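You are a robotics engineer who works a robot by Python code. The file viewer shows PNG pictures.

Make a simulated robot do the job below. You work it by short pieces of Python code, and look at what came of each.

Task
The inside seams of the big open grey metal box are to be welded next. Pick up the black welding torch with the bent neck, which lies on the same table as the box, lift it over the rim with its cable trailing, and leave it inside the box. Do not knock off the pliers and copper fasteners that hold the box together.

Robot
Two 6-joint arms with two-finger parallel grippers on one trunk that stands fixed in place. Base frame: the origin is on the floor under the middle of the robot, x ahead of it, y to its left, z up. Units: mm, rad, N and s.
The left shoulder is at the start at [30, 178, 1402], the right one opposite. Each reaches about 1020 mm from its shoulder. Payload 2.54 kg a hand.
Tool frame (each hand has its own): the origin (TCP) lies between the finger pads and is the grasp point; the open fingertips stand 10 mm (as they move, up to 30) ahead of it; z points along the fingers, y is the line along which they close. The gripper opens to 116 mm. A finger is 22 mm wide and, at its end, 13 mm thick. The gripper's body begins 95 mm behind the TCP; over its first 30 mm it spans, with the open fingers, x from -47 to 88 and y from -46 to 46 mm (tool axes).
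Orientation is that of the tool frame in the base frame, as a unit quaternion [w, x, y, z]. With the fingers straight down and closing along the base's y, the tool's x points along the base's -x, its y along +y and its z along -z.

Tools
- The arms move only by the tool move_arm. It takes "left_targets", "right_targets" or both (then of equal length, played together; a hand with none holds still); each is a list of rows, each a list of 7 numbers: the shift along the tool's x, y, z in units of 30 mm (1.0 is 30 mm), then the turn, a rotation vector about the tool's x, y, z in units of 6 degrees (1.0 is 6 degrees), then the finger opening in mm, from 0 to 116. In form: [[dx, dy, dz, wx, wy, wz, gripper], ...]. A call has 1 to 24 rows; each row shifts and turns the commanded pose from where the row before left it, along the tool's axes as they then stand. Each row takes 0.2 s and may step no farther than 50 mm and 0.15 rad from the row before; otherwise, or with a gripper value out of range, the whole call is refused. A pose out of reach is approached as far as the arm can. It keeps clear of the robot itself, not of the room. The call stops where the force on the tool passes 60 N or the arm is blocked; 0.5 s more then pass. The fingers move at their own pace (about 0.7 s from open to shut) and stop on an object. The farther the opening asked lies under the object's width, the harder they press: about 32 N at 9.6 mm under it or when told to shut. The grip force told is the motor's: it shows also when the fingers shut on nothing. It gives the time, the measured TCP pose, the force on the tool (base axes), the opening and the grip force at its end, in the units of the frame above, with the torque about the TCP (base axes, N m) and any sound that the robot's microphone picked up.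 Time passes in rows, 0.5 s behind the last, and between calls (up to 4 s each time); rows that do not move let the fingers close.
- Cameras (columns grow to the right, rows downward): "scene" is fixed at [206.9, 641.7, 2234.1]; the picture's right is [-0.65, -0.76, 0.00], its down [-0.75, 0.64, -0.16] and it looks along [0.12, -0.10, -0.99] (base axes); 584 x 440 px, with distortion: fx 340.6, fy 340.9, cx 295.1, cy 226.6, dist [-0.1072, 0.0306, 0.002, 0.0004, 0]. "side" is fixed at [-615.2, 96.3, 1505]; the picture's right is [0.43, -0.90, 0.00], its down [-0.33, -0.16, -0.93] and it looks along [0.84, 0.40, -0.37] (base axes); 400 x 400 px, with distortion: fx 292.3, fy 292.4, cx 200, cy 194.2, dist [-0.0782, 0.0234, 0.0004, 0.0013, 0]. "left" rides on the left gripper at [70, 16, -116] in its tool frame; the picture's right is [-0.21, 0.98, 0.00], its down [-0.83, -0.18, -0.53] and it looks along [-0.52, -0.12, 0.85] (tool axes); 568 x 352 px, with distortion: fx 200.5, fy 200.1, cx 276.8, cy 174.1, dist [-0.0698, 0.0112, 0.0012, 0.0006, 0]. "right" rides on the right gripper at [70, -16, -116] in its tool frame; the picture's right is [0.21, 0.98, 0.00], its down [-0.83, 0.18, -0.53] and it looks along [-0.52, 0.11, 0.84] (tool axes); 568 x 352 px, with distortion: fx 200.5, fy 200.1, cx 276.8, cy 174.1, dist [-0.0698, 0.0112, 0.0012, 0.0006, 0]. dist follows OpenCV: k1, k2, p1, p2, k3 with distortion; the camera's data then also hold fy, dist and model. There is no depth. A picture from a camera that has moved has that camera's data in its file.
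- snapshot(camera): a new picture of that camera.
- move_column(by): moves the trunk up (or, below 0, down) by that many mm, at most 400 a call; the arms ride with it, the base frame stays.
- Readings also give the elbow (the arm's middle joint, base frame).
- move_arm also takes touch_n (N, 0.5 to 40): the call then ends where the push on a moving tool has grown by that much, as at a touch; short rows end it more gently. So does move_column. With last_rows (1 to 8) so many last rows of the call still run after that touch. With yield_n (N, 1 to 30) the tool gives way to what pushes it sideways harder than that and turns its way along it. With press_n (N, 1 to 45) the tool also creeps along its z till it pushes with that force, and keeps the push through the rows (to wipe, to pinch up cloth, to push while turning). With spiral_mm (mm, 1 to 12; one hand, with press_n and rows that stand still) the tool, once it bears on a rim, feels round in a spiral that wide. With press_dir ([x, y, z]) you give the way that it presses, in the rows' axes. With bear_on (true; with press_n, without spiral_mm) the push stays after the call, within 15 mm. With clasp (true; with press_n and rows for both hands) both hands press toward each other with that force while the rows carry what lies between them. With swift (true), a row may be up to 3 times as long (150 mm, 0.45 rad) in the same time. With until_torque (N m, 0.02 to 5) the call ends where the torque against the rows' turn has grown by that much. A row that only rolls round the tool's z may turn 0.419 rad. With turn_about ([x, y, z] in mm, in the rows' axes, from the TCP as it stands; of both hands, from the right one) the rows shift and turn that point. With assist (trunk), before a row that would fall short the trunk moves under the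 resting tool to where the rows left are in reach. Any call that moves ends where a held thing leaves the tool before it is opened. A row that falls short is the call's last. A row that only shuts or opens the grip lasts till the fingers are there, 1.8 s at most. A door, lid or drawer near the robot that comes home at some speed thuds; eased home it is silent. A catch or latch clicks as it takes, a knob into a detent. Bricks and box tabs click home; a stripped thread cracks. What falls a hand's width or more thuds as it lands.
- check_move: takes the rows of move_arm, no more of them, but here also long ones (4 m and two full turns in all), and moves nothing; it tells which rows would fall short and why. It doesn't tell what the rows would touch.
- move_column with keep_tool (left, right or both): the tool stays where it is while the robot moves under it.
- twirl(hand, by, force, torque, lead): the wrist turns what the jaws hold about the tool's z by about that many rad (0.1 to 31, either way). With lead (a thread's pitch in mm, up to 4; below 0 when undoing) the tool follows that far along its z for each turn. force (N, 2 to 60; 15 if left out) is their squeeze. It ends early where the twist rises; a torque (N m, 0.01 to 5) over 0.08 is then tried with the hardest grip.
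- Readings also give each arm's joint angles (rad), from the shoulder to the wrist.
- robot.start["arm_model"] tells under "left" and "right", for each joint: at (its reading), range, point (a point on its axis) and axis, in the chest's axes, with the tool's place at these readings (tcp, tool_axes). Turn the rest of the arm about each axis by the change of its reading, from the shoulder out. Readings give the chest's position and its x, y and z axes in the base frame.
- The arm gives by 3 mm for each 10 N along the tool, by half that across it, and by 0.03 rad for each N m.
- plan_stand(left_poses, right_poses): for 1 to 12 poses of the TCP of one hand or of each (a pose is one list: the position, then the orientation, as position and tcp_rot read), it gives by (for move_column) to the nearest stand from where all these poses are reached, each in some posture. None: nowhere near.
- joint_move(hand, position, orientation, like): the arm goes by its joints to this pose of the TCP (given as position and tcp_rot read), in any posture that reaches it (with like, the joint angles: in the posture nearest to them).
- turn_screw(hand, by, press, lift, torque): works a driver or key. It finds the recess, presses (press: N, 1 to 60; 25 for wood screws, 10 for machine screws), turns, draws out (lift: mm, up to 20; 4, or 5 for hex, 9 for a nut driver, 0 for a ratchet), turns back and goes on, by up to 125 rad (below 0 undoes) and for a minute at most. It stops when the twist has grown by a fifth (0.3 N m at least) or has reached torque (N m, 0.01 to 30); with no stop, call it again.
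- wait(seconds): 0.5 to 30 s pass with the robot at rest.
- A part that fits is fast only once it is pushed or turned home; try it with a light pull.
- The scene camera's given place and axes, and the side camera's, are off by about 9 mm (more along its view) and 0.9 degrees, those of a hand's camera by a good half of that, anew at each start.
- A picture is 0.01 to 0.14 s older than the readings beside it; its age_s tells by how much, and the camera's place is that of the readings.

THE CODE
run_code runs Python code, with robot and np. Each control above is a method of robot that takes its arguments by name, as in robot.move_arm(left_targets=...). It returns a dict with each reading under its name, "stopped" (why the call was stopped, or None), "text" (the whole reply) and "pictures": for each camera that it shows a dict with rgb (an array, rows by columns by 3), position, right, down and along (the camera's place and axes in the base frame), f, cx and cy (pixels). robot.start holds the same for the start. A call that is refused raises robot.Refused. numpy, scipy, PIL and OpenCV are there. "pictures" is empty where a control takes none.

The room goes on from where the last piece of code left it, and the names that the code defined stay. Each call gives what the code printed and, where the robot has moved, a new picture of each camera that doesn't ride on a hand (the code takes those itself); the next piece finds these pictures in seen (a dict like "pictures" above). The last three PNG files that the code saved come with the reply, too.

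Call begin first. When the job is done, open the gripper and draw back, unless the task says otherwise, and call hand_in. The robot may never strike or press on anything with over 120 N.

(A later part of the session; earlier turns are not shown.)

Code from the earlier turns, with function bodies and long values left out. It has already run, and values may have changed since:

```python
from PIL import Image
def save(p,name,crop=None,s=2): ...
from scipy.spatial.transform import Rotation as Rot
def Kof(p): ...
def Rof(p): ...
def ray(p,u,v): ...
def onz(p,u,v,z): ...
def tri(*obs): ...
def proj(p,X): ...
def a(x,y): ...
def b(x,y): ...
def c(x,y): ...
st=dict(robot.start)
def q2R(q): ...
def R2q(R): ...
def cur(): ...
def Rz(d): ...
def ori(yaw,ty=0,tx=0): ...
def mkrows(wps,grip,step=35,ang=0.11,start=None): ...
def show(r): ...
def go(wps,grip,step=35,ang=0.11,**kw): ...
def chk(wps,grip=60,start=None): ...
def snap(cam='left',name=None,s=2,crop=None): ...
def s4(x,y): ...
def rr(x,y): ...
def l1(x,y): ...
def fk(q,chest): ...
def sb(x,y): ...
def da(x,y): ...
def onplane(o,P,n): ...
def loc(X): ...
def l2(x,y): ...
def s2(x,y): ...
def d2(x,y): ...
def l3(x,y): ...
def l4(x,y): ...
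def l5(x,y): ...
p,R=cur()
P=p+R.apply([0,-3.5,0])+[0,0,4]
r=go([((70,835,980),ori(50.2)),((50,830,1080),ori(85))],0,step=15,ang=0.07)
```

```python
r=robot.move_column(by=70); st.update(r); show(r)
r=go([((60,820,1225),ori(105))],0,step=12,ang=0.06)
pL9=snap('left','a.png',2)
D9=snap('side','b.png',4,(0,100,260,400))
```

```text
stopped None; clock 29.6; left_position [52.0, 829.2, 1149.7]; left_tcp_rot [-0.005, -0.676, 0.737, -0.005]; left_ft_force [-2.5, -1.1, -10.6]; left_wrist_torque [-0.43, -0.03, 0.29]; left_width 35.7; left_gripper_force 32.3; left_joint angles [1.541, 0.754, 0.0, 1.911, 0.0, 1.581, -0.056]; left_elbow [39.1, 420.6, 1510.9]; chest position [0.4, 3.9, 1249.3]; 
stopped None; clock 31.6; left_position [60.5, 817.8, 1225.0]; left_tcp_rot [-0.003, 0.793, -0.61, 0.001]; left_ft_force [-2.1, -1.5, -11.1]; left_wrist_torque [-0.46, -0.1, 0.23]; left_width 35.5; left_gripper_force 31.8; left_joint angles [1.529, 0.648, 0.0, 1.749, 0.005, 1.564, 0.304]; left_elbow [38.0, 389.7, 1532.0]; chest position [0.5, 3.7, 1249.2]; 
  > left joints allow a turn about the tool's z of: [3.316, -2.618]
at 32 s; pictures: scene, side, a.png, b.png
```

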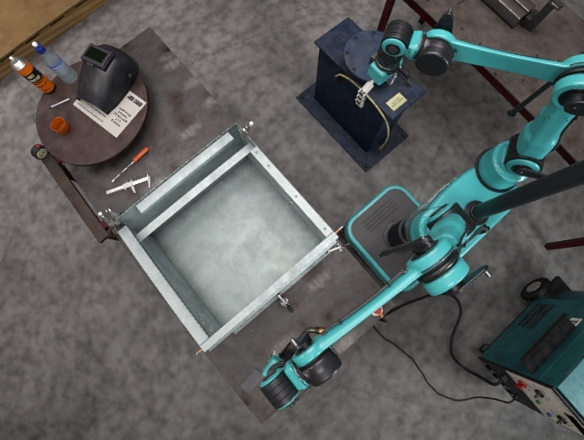

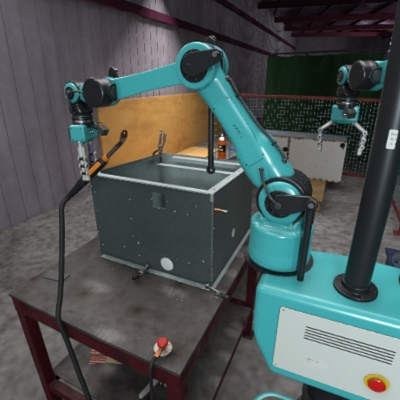

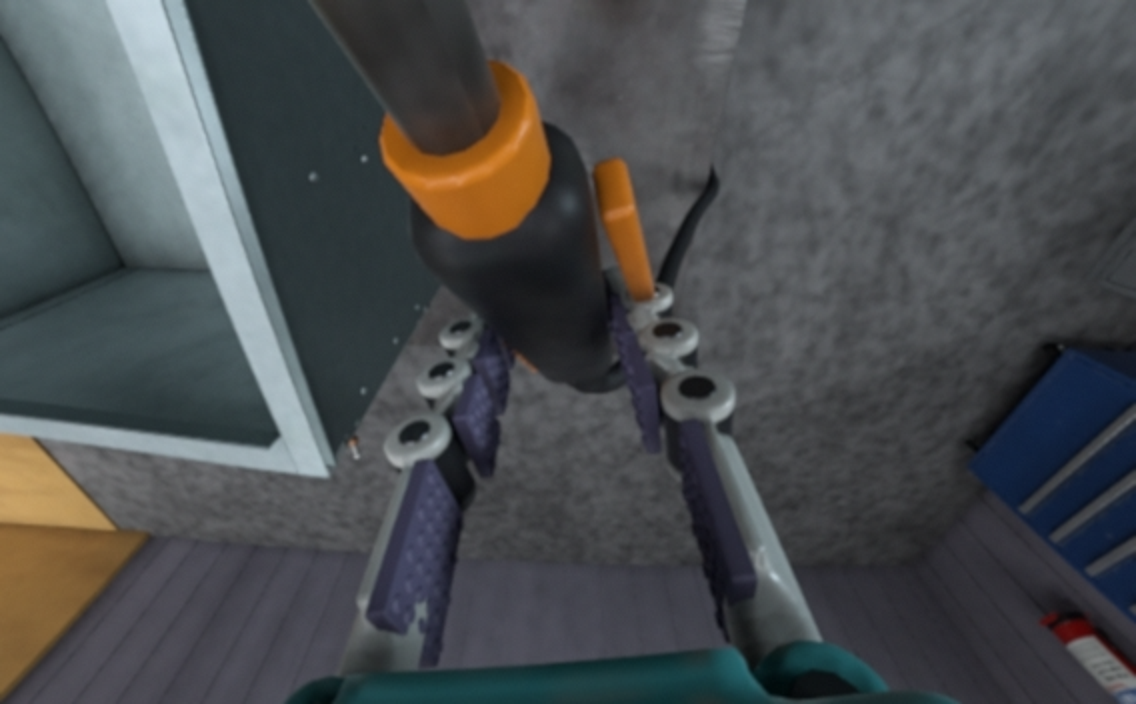

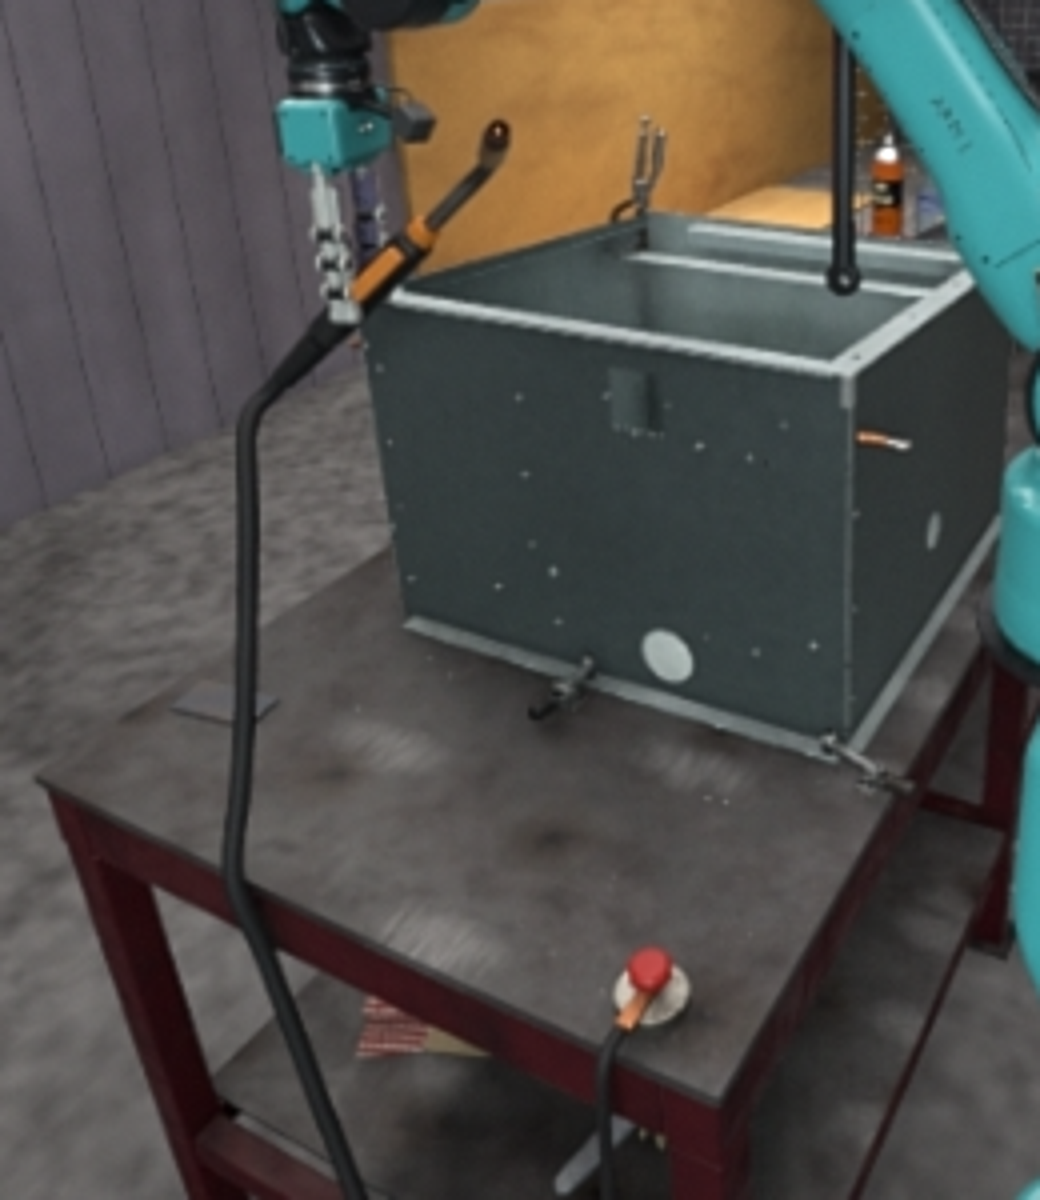

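```python
W=[((100,820,1270),ori(140)),((190,810,1295),ori(168))]
chk(W+[((400,720,1290),ori(165))],0)
r=go(W,0,step=12,ang=0.08)
pL10=snap('left','a.png',2)
D10=snap('side','b.png',4,(0,60,260,360))
```

```text
every row is in reach
stopped None; clock 35.7; left_position [189.2, 811.3, 1293.2]; left_tcp_rot [-0.004, 0.995, -0.103, -0.001]; left_ft_force [-2.4, -0.7, -10.7]; left_wrist_torque [-0.01, -0.16, 0.09]; left_width 35.5; left_gripper_force 31.9; left_joint angles [1.325, 0.663, 0.0, 1.525, -0.003, 1.559, 1.609]; left_elbow [82.3, 389.6, 1529.0]; chest position [3.1, 4.2, 1249.0]; 
  > left joints allow a turn about the tool's z of: [4.538, -1.396]
at 36 s; pictures: scene, side, a.png, b.png
```

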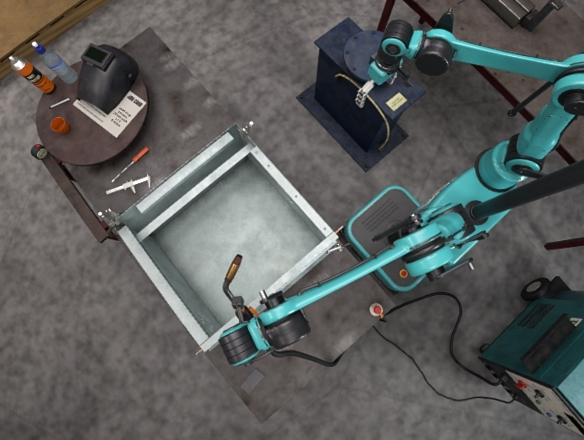

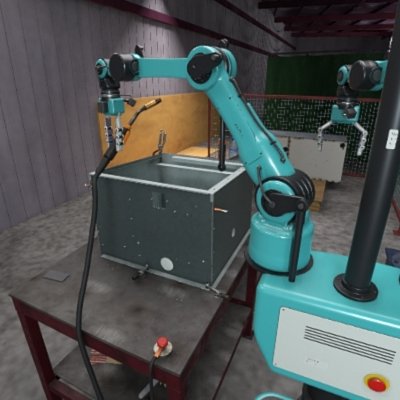

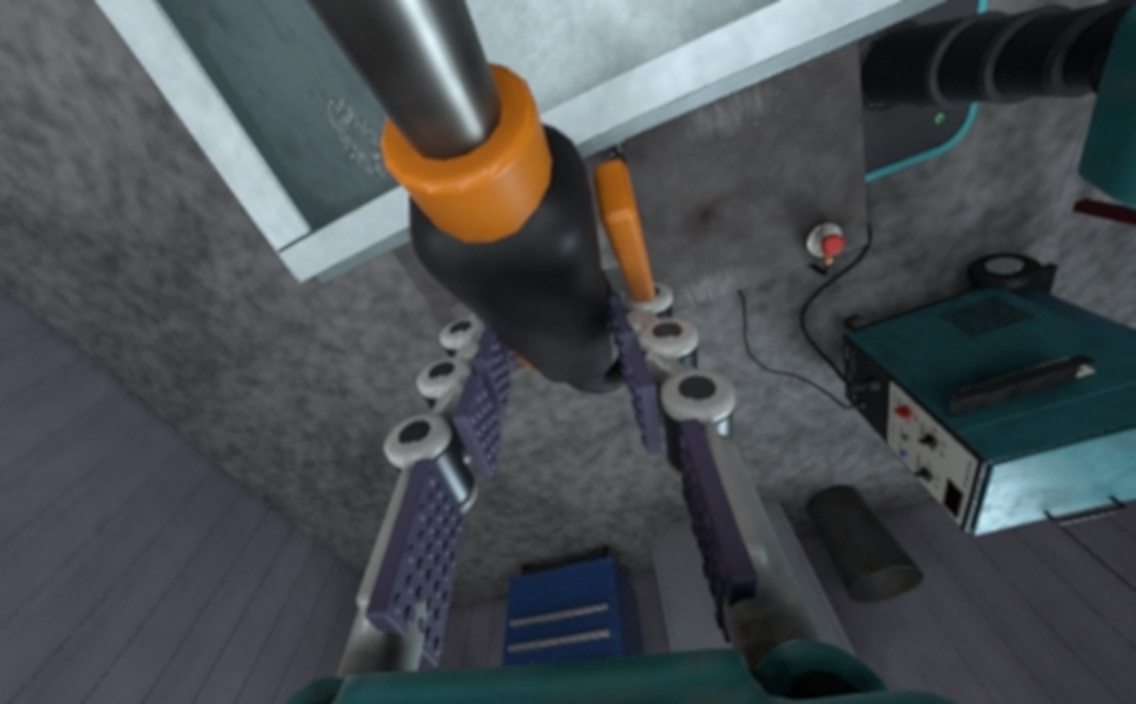

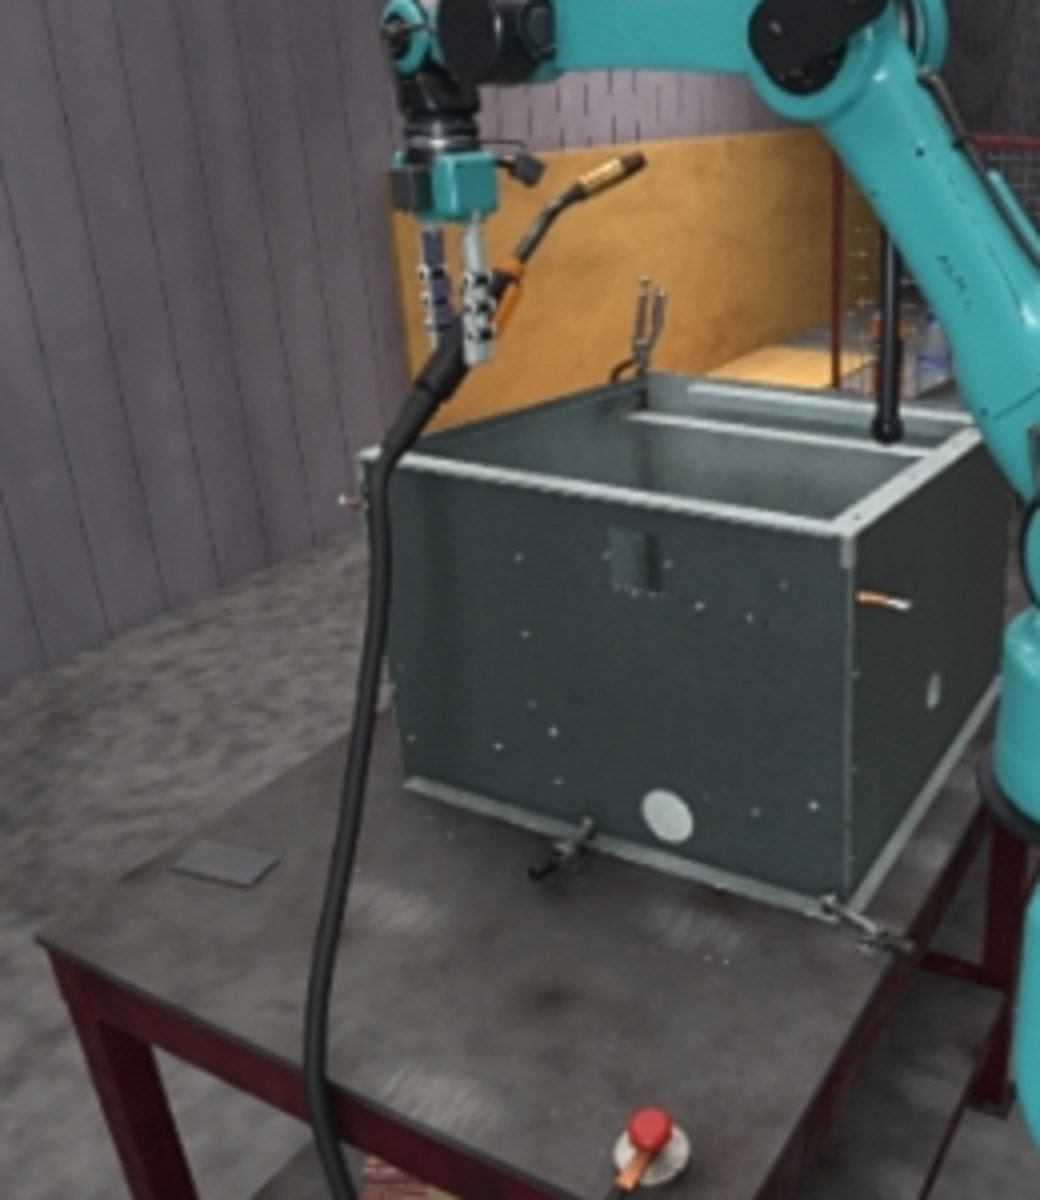

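```python
r=go([((310,790,1290),ori(172))],0,step=12,ang=0.08)
if not r['stopped'] and np.linalg.norm(r['left_ft_force'])<18:
    r=go([((410,745,1275),ori(172))],0,step=12,ang=0.08)
pL11=snap('left','a.png',2)
D11=snap('side','b.png',4,(0,60,260,400))
S11=snap('scene','c.png',3,(100,100,584,440))
```

```text
stopped None; clock 38.4; left_position [309.4, 788.2, 1289.4]; left_tcp_rot [-0.004, 0.997, -0.071, -0.003]; left_ft_force [-3.7, -1.7, -11.8]; left_wrist_torque [-0.01, 0.04, 0.07]; left_width 35.5; left_gripper_force 31.7; left_joint angles [1.14, 0.738, 0.0, 1.489, -0.007, 1.562, 1.859]; left_elbow [128.3, 392.5, 1512.2]; chest position [3.5, 3.9, 1249.0]; 
  > left joints allow a turn about the tool's z of: [4.712, -1.047]
stopped None; clock 41.2; left_position [407.0, 744.5, 1278.1]; left_tcp_rot [-0.001, 0.997, -0.071, -0.013]; left_ft_force [-9.9, 0.2, -9.4]; left_wrist_torque [0.02, 0.74, 0.06]; left_width 36.1; left_gripper_force 32.2; left_joint angles [0.976, 0.792, 0.0, 1.485, -0.023, 1.578, 2.025]; left_elbow [170.3, 386.3, 1500.7]; chest position [2.3, 4.0, 1248.8]; 
  > left joints allow a turn about the tool's z of: [4.887, -0.873]
at 41 s; pictures: scene, side, a.png, b.png, c.png
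```

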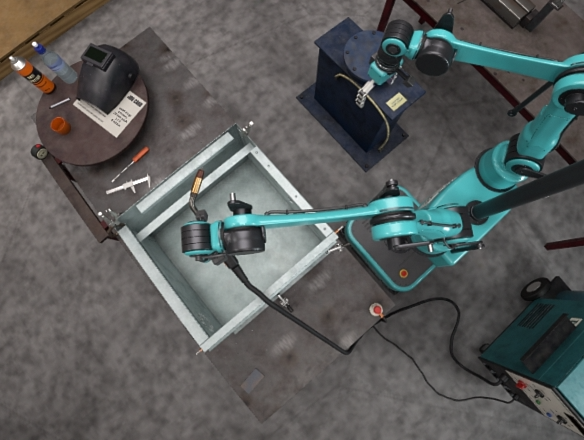

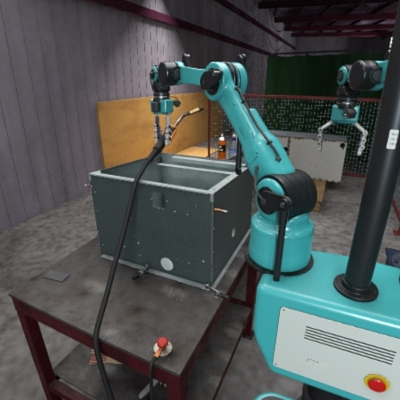

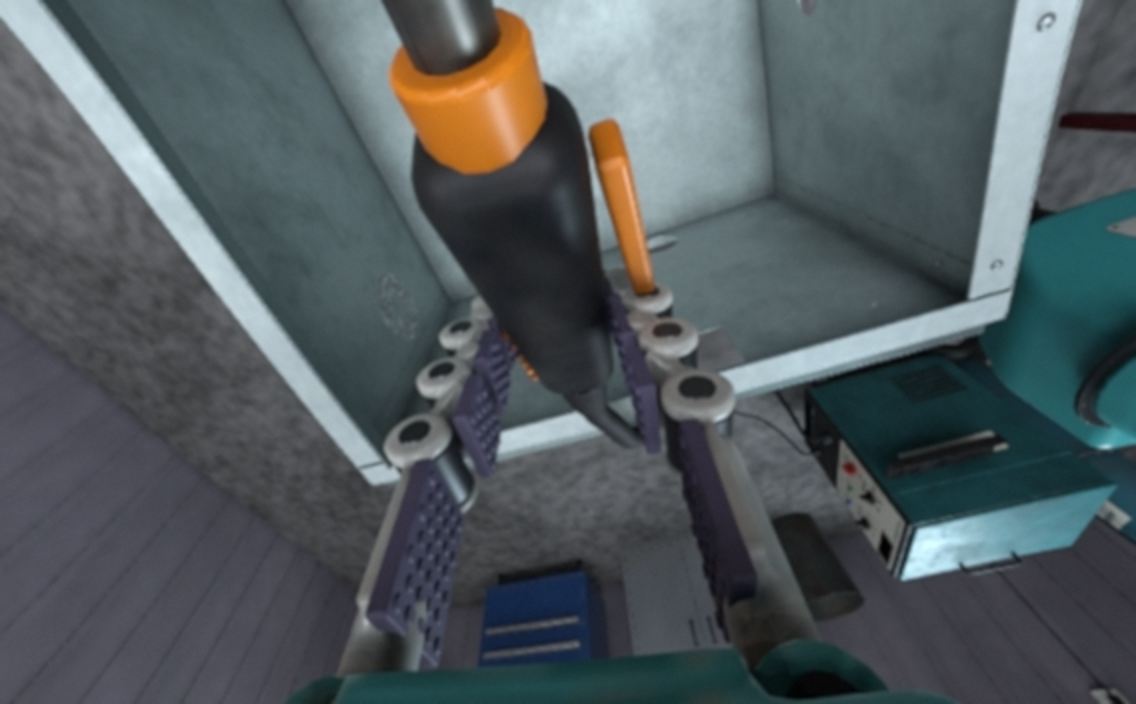

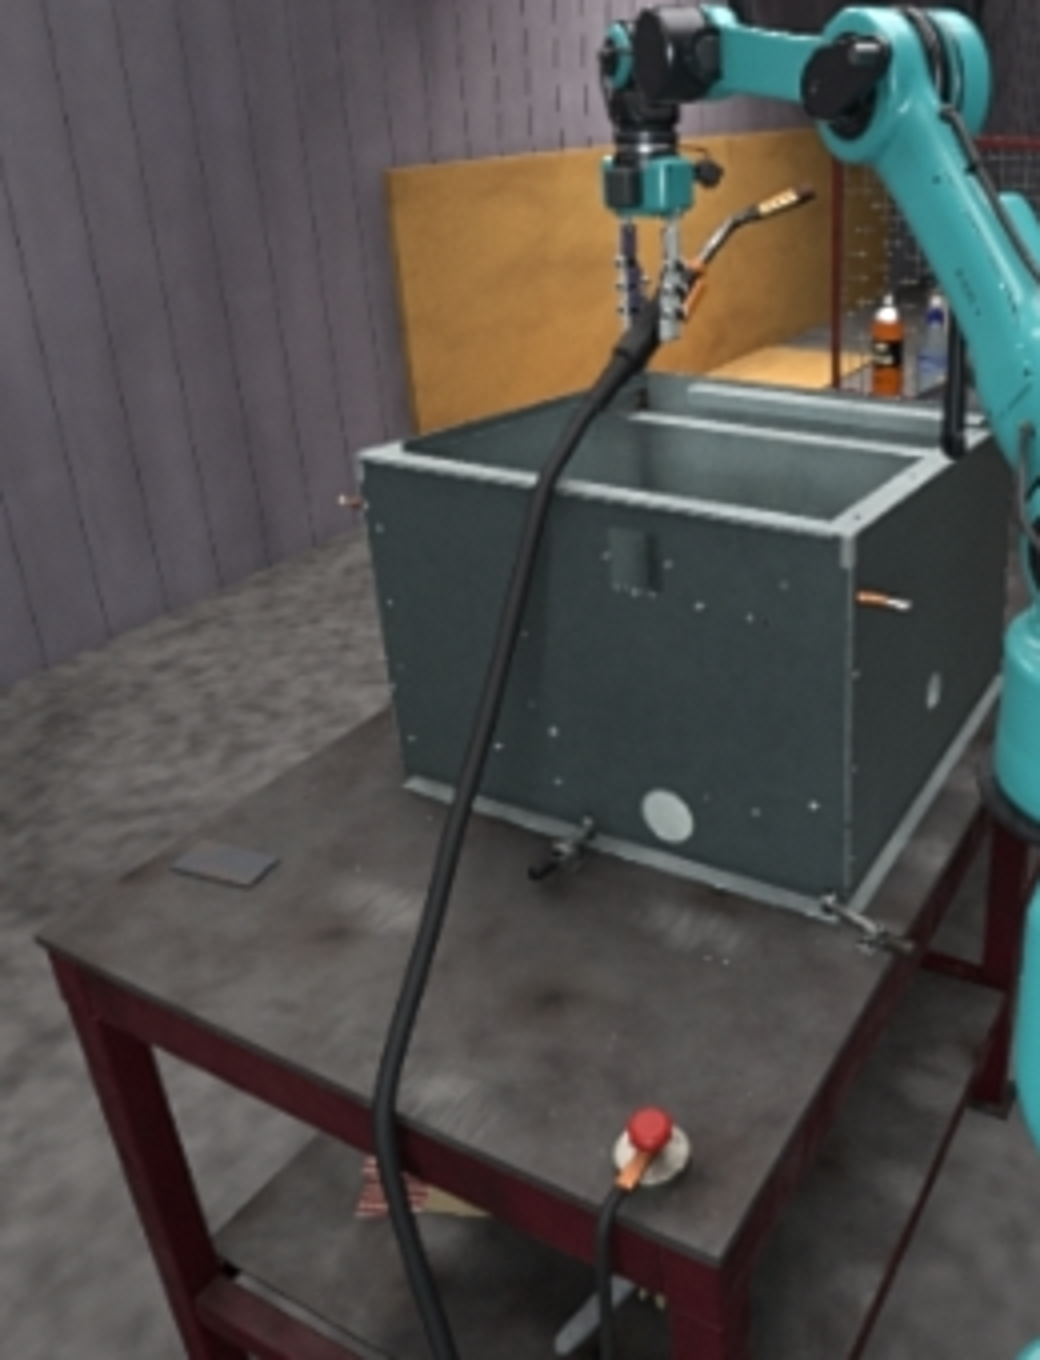

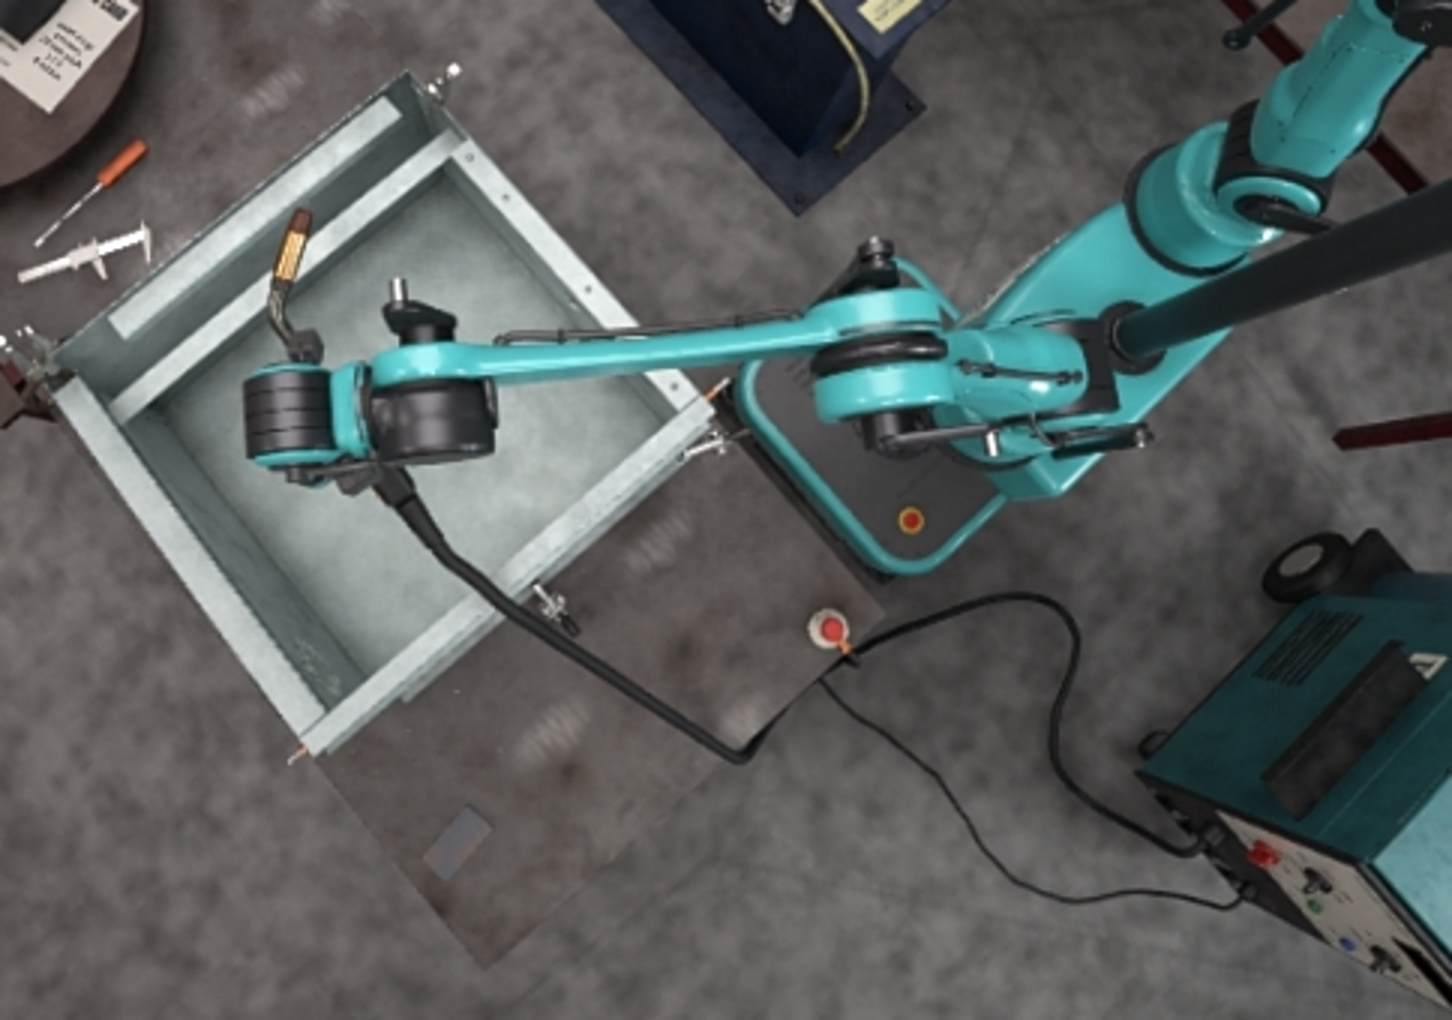

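```python
def curR(): return np.array(st['right_position'],float),q2R(st['right_tcp_rot'])
def goR(wps,step=35,ang=0.12):
    rows=mkrows(wps,116,step,ang,start=curR())
    t=robot.check_move(right_targets=mkrows(wps,116,100,0.3,start=curR()))['text']; print(t)
    if not t.startswith('every'): return
    for i in range(0,len(rows),24):
        r=robot.move_arm(right_targets=rows[i:i+24]); st.update(r); show(r)
        if r['stopped']: break
    print(r['right_position'],r['right_joint angles'],r['right_elbow'])
goR([((540,290,1340),ori(130,-35))])
pR1=snap('right','a.png',2.5)
```

```text
every row is in reach
stopped None; clock 46.0; left_position [406.7, 744.5, 1277.2]; left_tcp_rot [0.0, 0.997, -0.071, -0.01]; left_ft_force [-8.6, -0.8, -8.2]; left_wrist_torque [0.05, 0.6, 0.06]; left_width 36.1; left_gripper_force 31.3; left_joint angles [0.976, 0.787, 0.0, 1.487, -0.019, 1.576, 2.025]; left_elbow [168.9, 385.1, 1501.3]; chest position [2.7, 4.3, 1248.8]; 
  > right joints allow a turn about the tool's z of: [4.712, -1.222]
[538.8, 291.0, 1339.7] [-0.539, 0.888, 0.0, 1.354, 0.607, 1.656, -1.703] [266.3, -37.3, 1473.3]
at 46 s; pictures: scene, side, a.png
```

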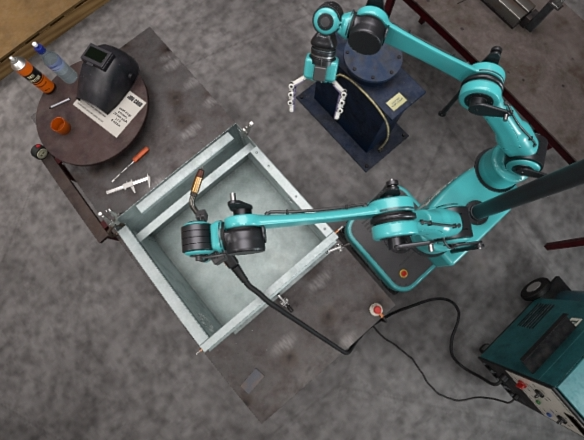

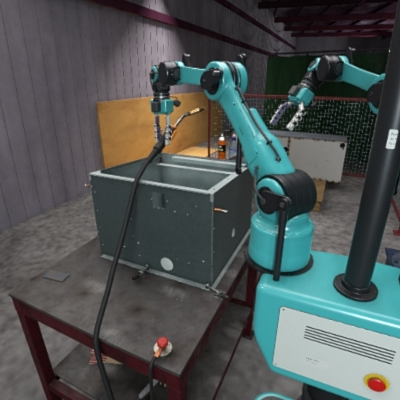

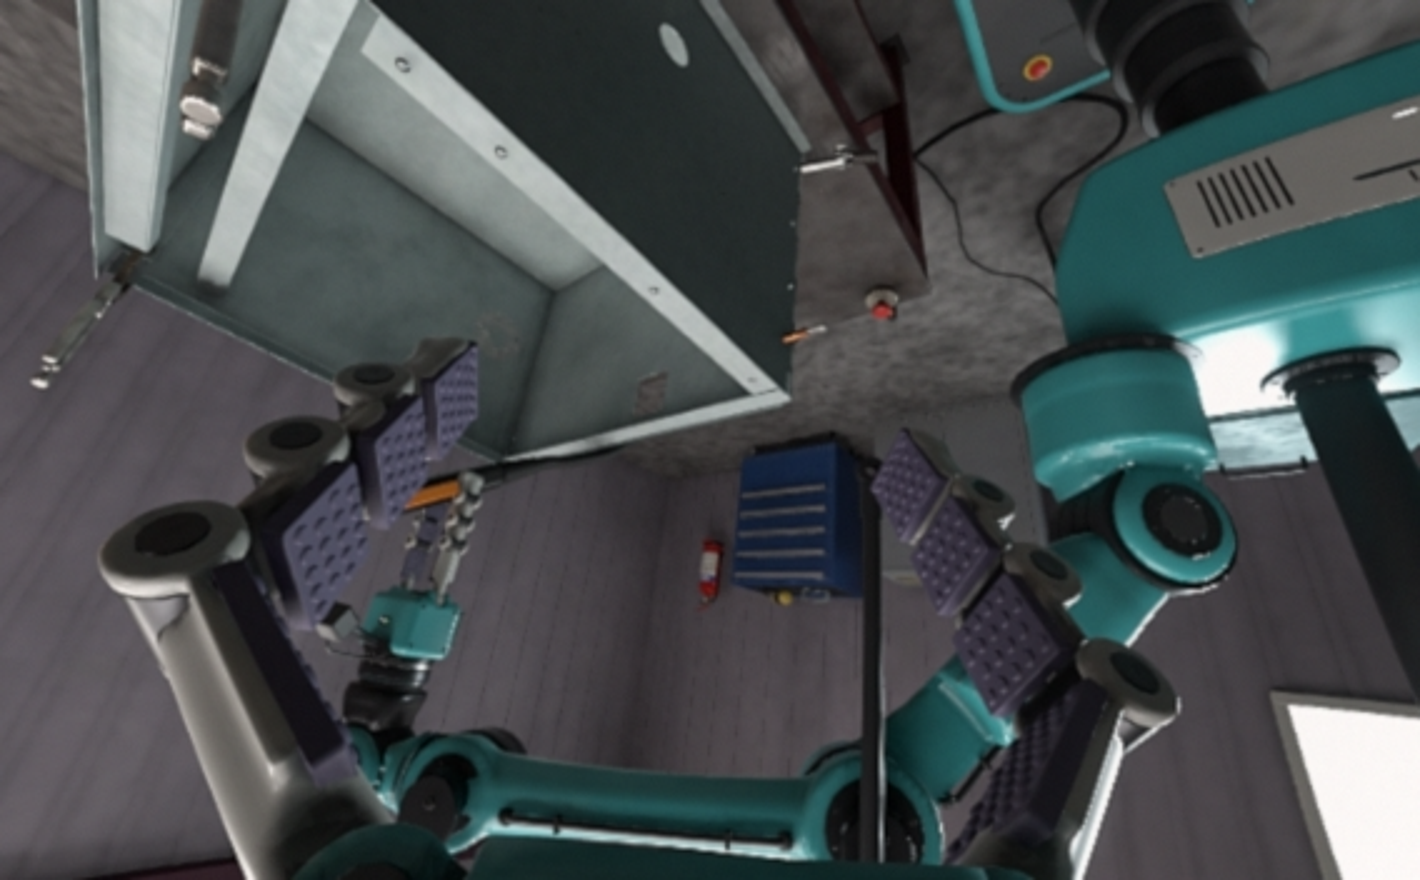

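```python
def r1(x,y): return (pR1,x/2.5-.3,y/2.5-.3)
def l11(x,y): return (pL11,x/2-.25,y/2-.25)
def l10(x,y): return (pL10,x/2-.25,y/2-.25)
def l9(x,y): return (pL9,x/2-.25,y/2-.25)
for n,o in dict(hole1=(r1(752,380),l11(997,265),rr(1046,50)),hole2=(r1(654,290),l11(1046,22),rr(931,213)),
  hole3=(r1(501,152),rr(850,328),s4(754,262)),hole4=(r1(402,65),rr(820,370),s4(706,209)),
  inner=(r1(749,394),l11(970,298),rr(1083,22)),outer=(r1(791,400),l11(1008,320),c(502,372)),
  NL=(l11(372,485),l10(299,281),l9(328,476)),
  barL=(r1(226,287),s4(243,567),rr(1033,433)),barL2=(r1(198,279),s4(225,545)),
  floorNL=(r1(555,291),l9(123,267),rr(1063,138)),
  cleco=(r1(824,328),rr(950,3),s4(1050,508)),clecobase=(r1(785,339),rr(990,17)),
  ).items(): print(n,tri(*o))
print(onz(*l11(774,195),753))
for uv in [(243,567),(470,370),(697,195)]: print(onz(*s4(*uv),1080).round())
```

```text
hole1 (array([ 278.3,  460.8, 1139.9]), [2.8, 1.8, 2.5])
hole2 (array([ 423.4,  459.5, 1133.1]), [2.6, 2.4, 1.3])
hole3 (array([ 568.7,  458.4, 1125.8]), [1.7, 0.5, 1.3])
hole4 (array([ 634.5,  458.6, 1122.7]), [1.6, 0.5, 1.5])
inner (array([ 256.5,  476.6, 1140.3]), [4.8, 2.3, 4.4])
outer (array([ 225.7,  447.8, 1141.8]), [2.4, 4.8, 3.6])
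NL (array([ 230.7, 1003.9, 1139.7]), [1.6, 0.8, 0.8])
barL (array([ 678.5,  966.3, 1073.6]), [1.1, 14.9, 15.7])
barL2 (array([ 696.8,  969. , 1075.5]), [7.9, 7.9])
floorNL (array([344.4, 790.5, 994.6]), [53.1, 113.4, 79.5])
cleco (array([ 249.1,  398.3, 1079.8]), [3.0, 1.5, 3.0])
clecobase (array([ 247.4,  447.4, 1075.3]), [1.0, 1.0])
[228.08387145 444.72575506 753.        ]
[ 660.  965. 1080.]
[ 669.  704. 1080.]
[ 665.  449. 1080.]
at 46 s; pictures: none, as the robot has not moved
```

```python
def ik(tcp,cz,tz=(0,0,-1)):
    sh=np.array([30,180,cz+1.6]); w=np.array(tcp)-250*np.array(tz)
    q1=np.arctan2(w[1]-sh[1],w[0]-sh[0]); r=np.hypot(w[0]-sh[0],w[1]-sh[1])-100; dz=w[2]-sh[2]; d=np.hypot(r,dz)
    if d>677: return None
    a=np.arctan2(dz,r)+np.arccos((353.5**2+d*d-325**2)/(2*353.5*d))
    q2=np.pi/2-a; q4=np.arctan2(r-353.5*np.cos(a),dz-353.5*np.sin(a))
    return [q1,q2,0,q4]
rim=[]
for y in np.arange(447,1004,4.):
    for x in (226,241,256): rim.append((x,y,1141))
for x in np.arange(226,650,4.):
    for y in (447,462,477): rim.append((x,y,1141-max(0,x-270)*0.048))
rim=np.array(rim)
wall=np.array([(x,447,z) for x in np.arange(226,500,5.) for z in np.arange(900,1141,10.)]+[(248,y,1078) for y in np.arange(395,447,4.)])
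def clear(q,cz):
    sh,el,pv,wr,rh,lh=fk(q,[2,3.8,cz]); ax=(pv-el)/325; nn=np.cross(ax,lh)
    D=rim-el; s,l,n=D@ax,D@lh,D@nn
    dl=np.maximum(np.abs(l+15.5)-24.5,0); dn=np.maximum(np.abs(n)-27,0); ds=np.maximum(np.abs(s-162)-162,0)
    fore=np.sqrt(dl**2+dn**2+ds**2).min()
    A=np.vstack([rim,wall])
    D=A-pv; l=D@lh; rad=np.hypot(D@rh,D[:,2]); piv=np.hypot(np.maximum(np.abs(l+6)-72,0),np.maximum(rad-52,0)).min()
    D=A-el; l=D@lh; rad=np.hypot(D@rh,D[:,2]); elb=np.hypot(np.maximum(np.abs(l)-75,0),np.maximum(rad-55,0)).min()
    rod=el+10*rh-67*lh; D=A-rod; dz=np.maximum(-265-D[:,2],0); rd=np.sqrt(D[:,0]**2+D[:,1]**2+dz**2).min()-12
    return np.round([fore,piv,elb,rd])
for z in (785,810,850,900):
    best=[]
    for cz in range(1150,1400,10):
        for x in range(380,520,5):
            for y in range(620,780,5):
                q=ik((x,y,z),cz)
                if q is None or q[1]>1.44: continue
                if not 0.8<q[0]<0.97: continue
                cl=clear(q,cz); best.append((cl.min(),cz,x,y,cl,np.round(q,2)))
    best.sort(key=lambda t:-t[0])
    print(z); [print(b_) for b_ in best[:4]]
```

```text
785
(np.float64(16.0), 1160, 430, 715, array([16., 76., 69., 16.]), array([0.93, 1.27, 0.  , 2.36]))
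(np.float64(16.0), 1170, 420, 705, array([16., 70., 81., 16.]), array([0.93, 1.27, 0.  , 2.41]))
(np.float64(16.0), 1170, 430, 710, array([16., 76., 74., 16.]), array([0.92, 1.29, 0.  , 2.38]))
(np.float64(16.0), 1170, 435, 715, array([16., 79., 69., 16.]), array([0.92, 1.3 , 0.  , 2.36]))
810
(np.float64(25.0), 1160, 425, 705, array([25., 54., 95., 25.]), array([0.93, 1.19, 0.  , 2.36]))
(np.float64(24.0), 1150, 425, 710, array([24., 54., 90., 25.]), array([0.93, 1.18, 0.  , 2.34]))
(np.float64(24.0), 1150, 430, 710, array([24., 58., 87., 26.]), array([0.92, 1.19, 0.  , 2.33]))
(np.float64(24.0), 1150, 435, 715, array([25., 61., 82., 24.]), array([0.92, 1.2 , 0.  , 2.31]))
850
(np.float64(39.0), 1170, 475, 705, array([ 39.,  66., 102.,  39.]), array([0.87, 1.21, 0.  , 2.22]))
(np.float64(39.0), 1180, 465, 695, array([ 39.,  56., 117.,  39.]), array([0.87, 1.19, 0.  , 2.28]))
(np.float64(39.0), 1180, 475, 700, array([ 39.,  61., 108.,  39.]), array([0.86, 1.22, 0.  , 2.25]))
(np.float64(39.0), 1190, 460, 690, array([ 39.,  51., 125.,  39.]), array([0.87, 1.2 , 0.  , 2.32]))
900
(np.float64(53.0), 1190, 515, 695, array([ 63.,  55., 123.,  53.]), array([0.82, 1.2 , 0.  , 2.12]))
(np.float64(52.0), 1180, 515, 695, array([ 62.,  55., 119.,  52.]), array([0.82, 1.18, 0.  , 2.1 ]))
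(np.float64(52.0), 1200, 515, 695, array([ 64.,  55., 127.,  52.]), array([0.82, 1.22, 0.  , 2.13]))
(np.float64(51.0), 1170, 515, 690, array([ 59.,  51., 118.,  51.]), array([0.81, 1.16, 0.  , 2.1 ]))
at 46 s; pictures: none, as the robot has not moved
```

```python
for P,cz in [((415,700,1220),1249),((415,692,1150),1249),((415,692,1150),1174),((415,690,1080),1174),((420,690,1020),1174),((460,695,960),1174),((485,700,900),1174),((470,702,850),1174),((445,706,815),1174),((432,710,790),1174)]:
    q=ik(P,cz); print(P,cz,np.round(q,2),clear(q,cz))
r=go([((412,705,1220),ori(162)),((412,695,1160),ori(161))],0,step=8,ang=0.05)
def views():
    global pl,pr,ps
    pl=snap('left'); pr=snap('right')
    A=Image.fromarray(pl['rgb']).resize((1136,704),Image.BICUBIC); A.save('a.png')
    Image.fromarray(pr['rgb']).rotate(180).resize((1420,880),Image.BICUBIC).save('b.png')
    ps=snap('scene','c.png',3.5,(100,110,420,400))
views()
```

```text
(415, 700, 1220) 1249 [0.93 0.69 0.   1.73] [315. 281. 340. 153.]
(415, 692, 1150) 1249 [0.93 0.73 0.   1.93] [249. 212. 330. 142.]
(415, 692, 1150) 1174 [0.93 0.67 0.   1.73] [248. 212. 276. 120.]
(415, 690, 1080) 1174 [0.92 0.72 0.   1.92] [185. 144. 260. 105.]
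(420, 690, 1020) 1174 [0.92 0.8  0.   2.05] [137.  90. 235.  79.]
(460, 695, 960) 1174 [0.88 0.97 0.   2.11] [105.  73. 183.  38.]
(485, 700, 900) 1174 [0.85 1.13 0.   2.15] [ 66.  58. 132.  38.]
(470, 702, 850) 1174 [0.87 1.2  0.   2.25] [ 40.  63. 108.  39.]
(445, 706, 815) 1174 [0.9  1.24 0.   2.33] [27. 65. 93. 26.]
(432, 710, 790) 1174 [0.92 1.29 0.   2.37] [19. 73. 78. 17.]
stopped None; clock 50.1; left_position [418.2, 694.4, 1162.1]; left_tcp_rot [-0.002, 0.986, -0.165, 0.001]; left_ft_force [-5.8, 1.5, -4.1]; left_wrist_torque [0.22, 0.59, -0.03]; left_width 35.5; left_gripper_force 31.9; left_joint angles [0.927, 0.71, 0.0, 1.904, -0.002, 1.564, 1.883]; left_elbow [168.7, 363.3, 1520.2]; chest position [3.6, 3.7, 1249.6]; 
  > left joints allow a turn about the tool's z of: [4.887, -1.047]
at 50 s; pictures: scene, side, a.png, b.png, c.png
```

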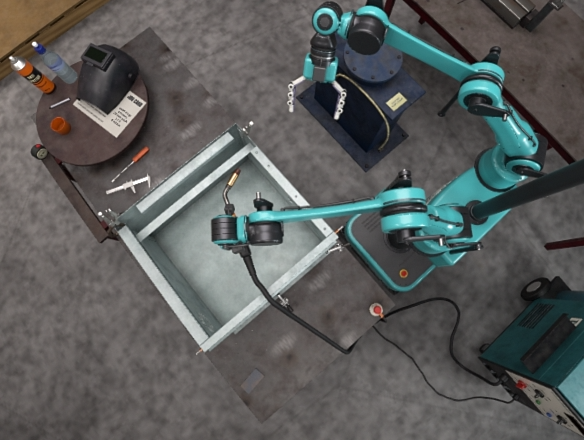

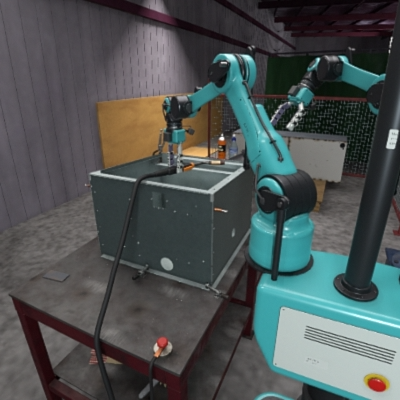

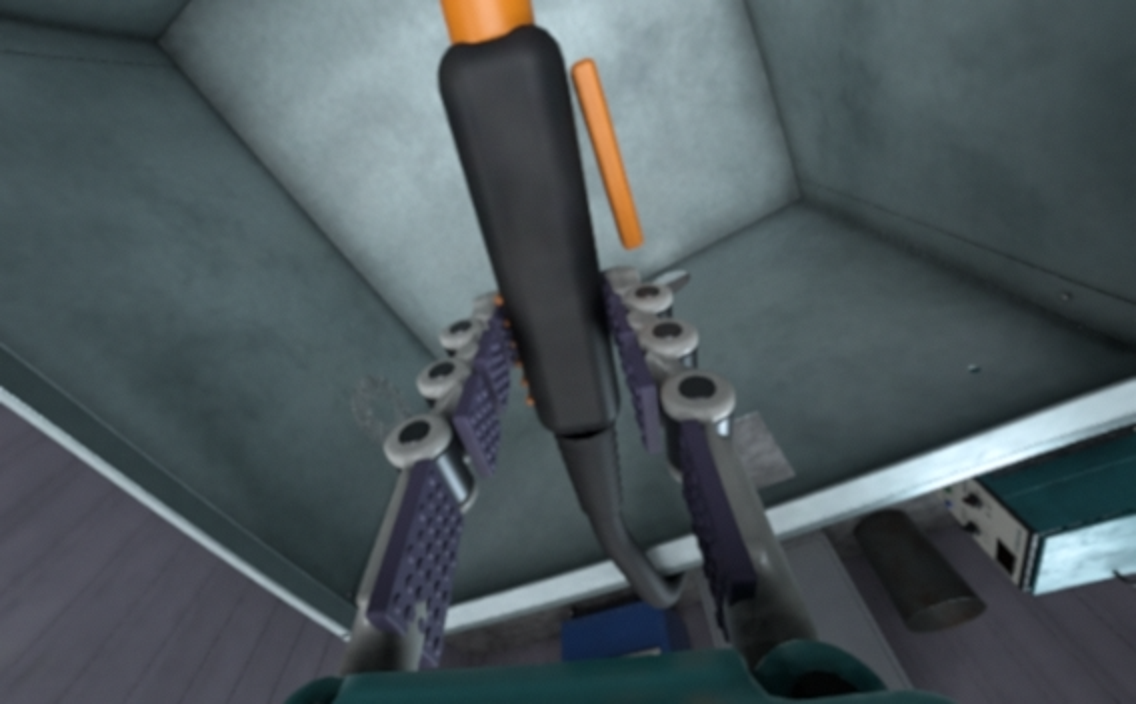

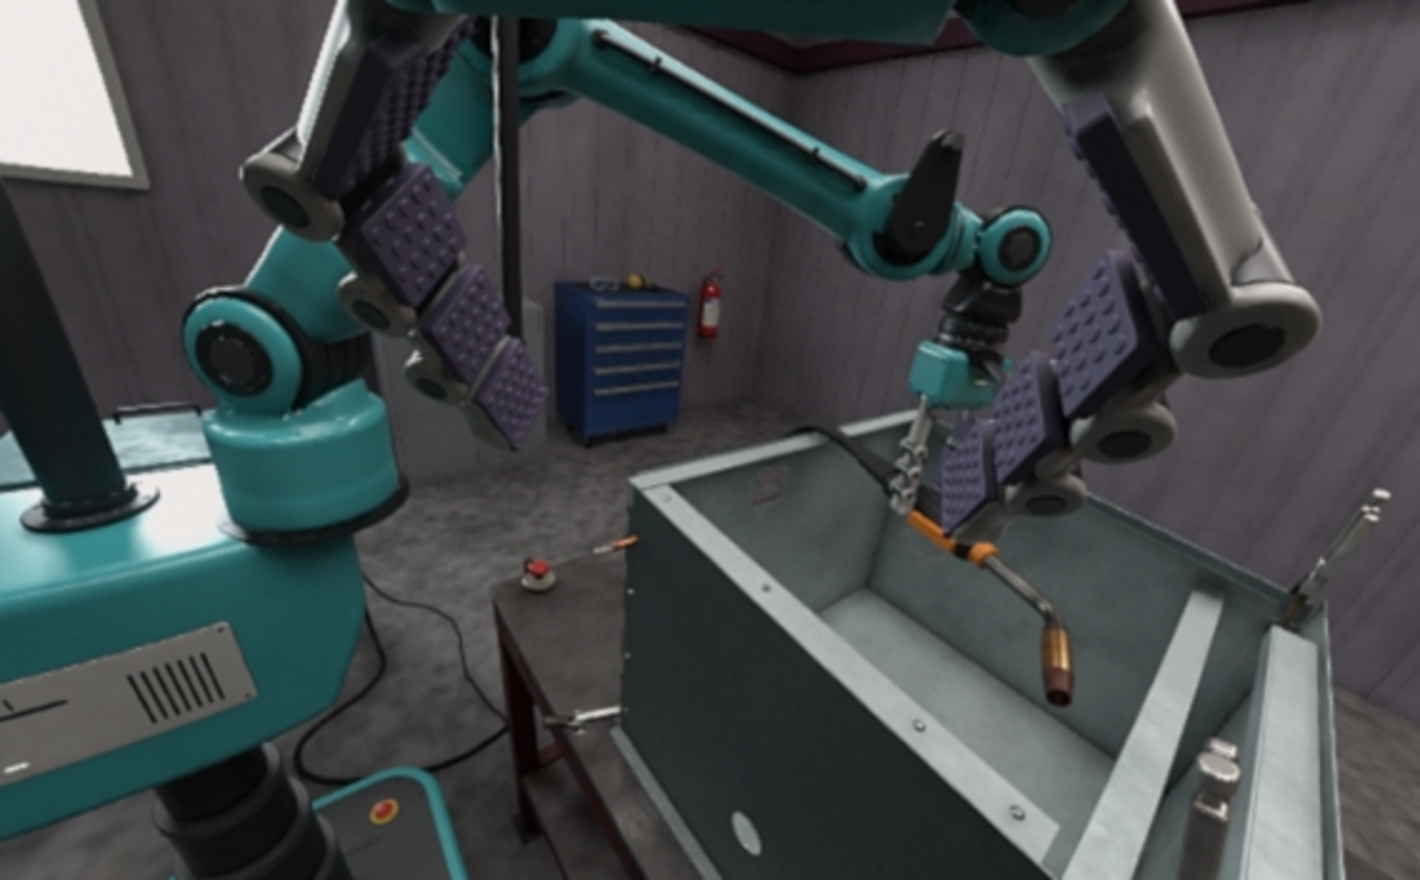

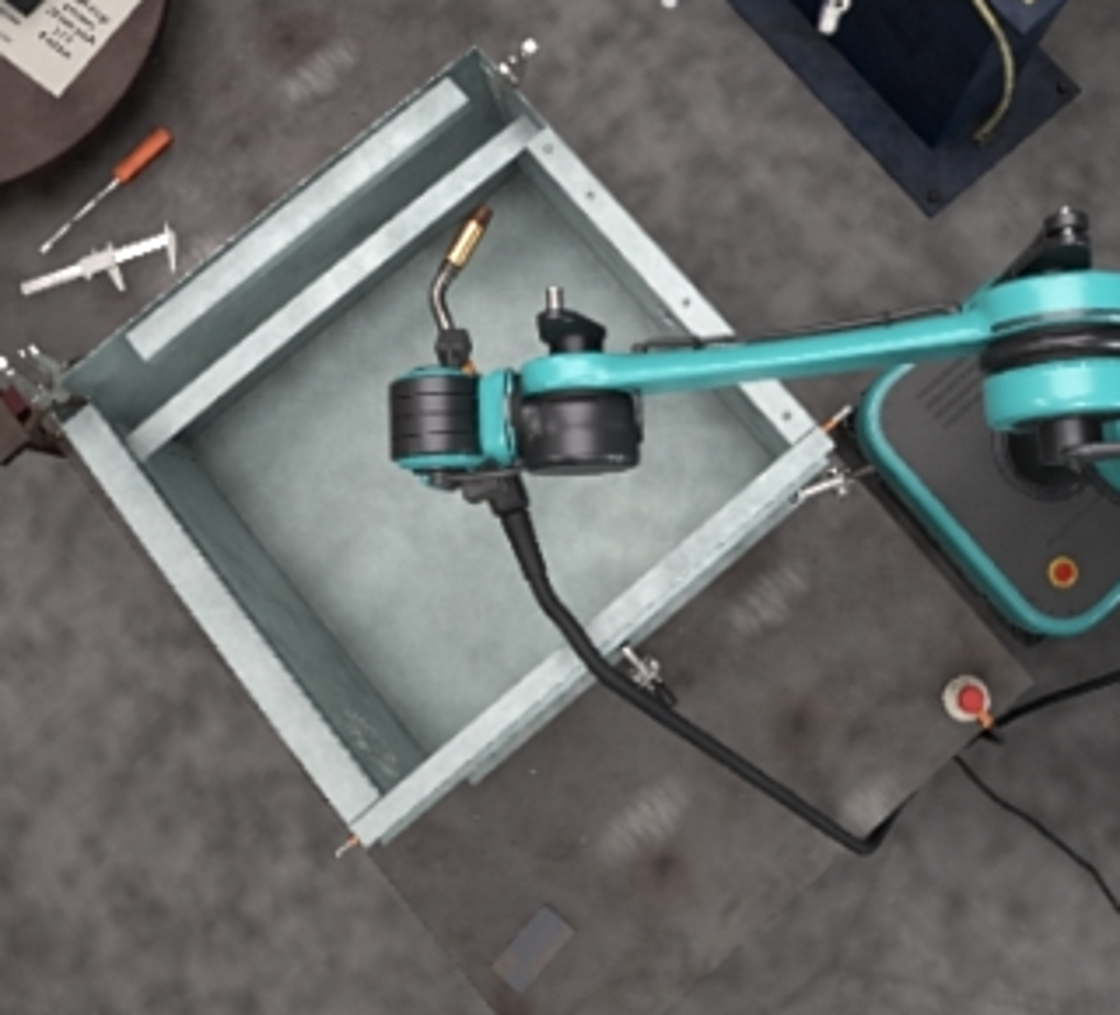

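```python
r=robot.move_column(by=-75,keep_tool='both'); st.update(r); show(r)
def desc(P,yaw,ty=0,step=6,lim=28,seg=30):
    P=np.array(P,float); p0,R0=cur(); n=max(1,int(np.ceil(np.linalg.norm(P-p0)/seg))); R1=ori(yaw,ty)
    rv=(R0.inv()*R1).as_rotvec()
    for i in range(1,n+1):
        rows=mkrows([(p0+(P-p0)*i/n,R0*Rot.from_rotvec(rv*i/n))],0,step,0.04)
        r=robot.move_arm(left_targets=rows); st.update(r)
        print(r['left_position'],r['left_ft_force'],r['left_wrist_torque'],r['left_width'],r['stopped'],clear(r['left_joint angles'],r['chest position'][2]),[l for l in r['text'].split('\n') if 'sound' in l or 'heard' in l])
        if r['stopped'] or np.linalg.norm(r['left_ft_force'])>lim: print('HALT'); break
    return r
r=desc((418,692,1040),161)
views()
```

```text
stopped None; clock 51.3; left_position [416.9, 694.2, 1162.5]; left_tcp_rot [-0.003, 0.986, -0.166, 0.001]; left_ft_force [-5.0, 1.9, -4.3]; left_wrist_torque [0.24, 0.56, -0.07]; left_width 35.5; left_gripper_force 31.4; left_joint angles [0.927, 0.681, 0.0, 1.834, -0.002, 1.562, 1.883]; left_elbow [164.2, 355.2, 1498.1]; chest position [2.8, 4.5, 1220.7]; 
  > right hand out of reach, approached as far as the arm can: row 1
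[416.6, 695.0, 1139.4] [-10.1, 2.0, -2.8] [0.21, 0.66, 0.05] 36.0 None [238. 201. 310. 133.] []
[417.4, 691.2, 1112.1] [-11.5, 1.5, 0.2] [0.29, 0.81, 0.2] 35.7 None [214. 175. 303. 126.] []
[419.2, 692.1, 1089.1] [-8.8, 1.0, 0.5] [0.26, 0.68, 0.09] 35.7 None [194. 153. 293. 115.] []
[416.9, 692.5, 1067.9] [-9.6, 1.6, 3.3] [0.28, 0.67, 0.12] 35.7 None [174. 131. 284. 106.] []
[420.4, 691.6, 1038.0] [-5.4, 0.4, 0.9] [0.24, 0.59, 0.03] 35.7 None [150. 105. 269.  92.] []
at 59 s; pictures: scene, side, a.png, b.png, c.png
```

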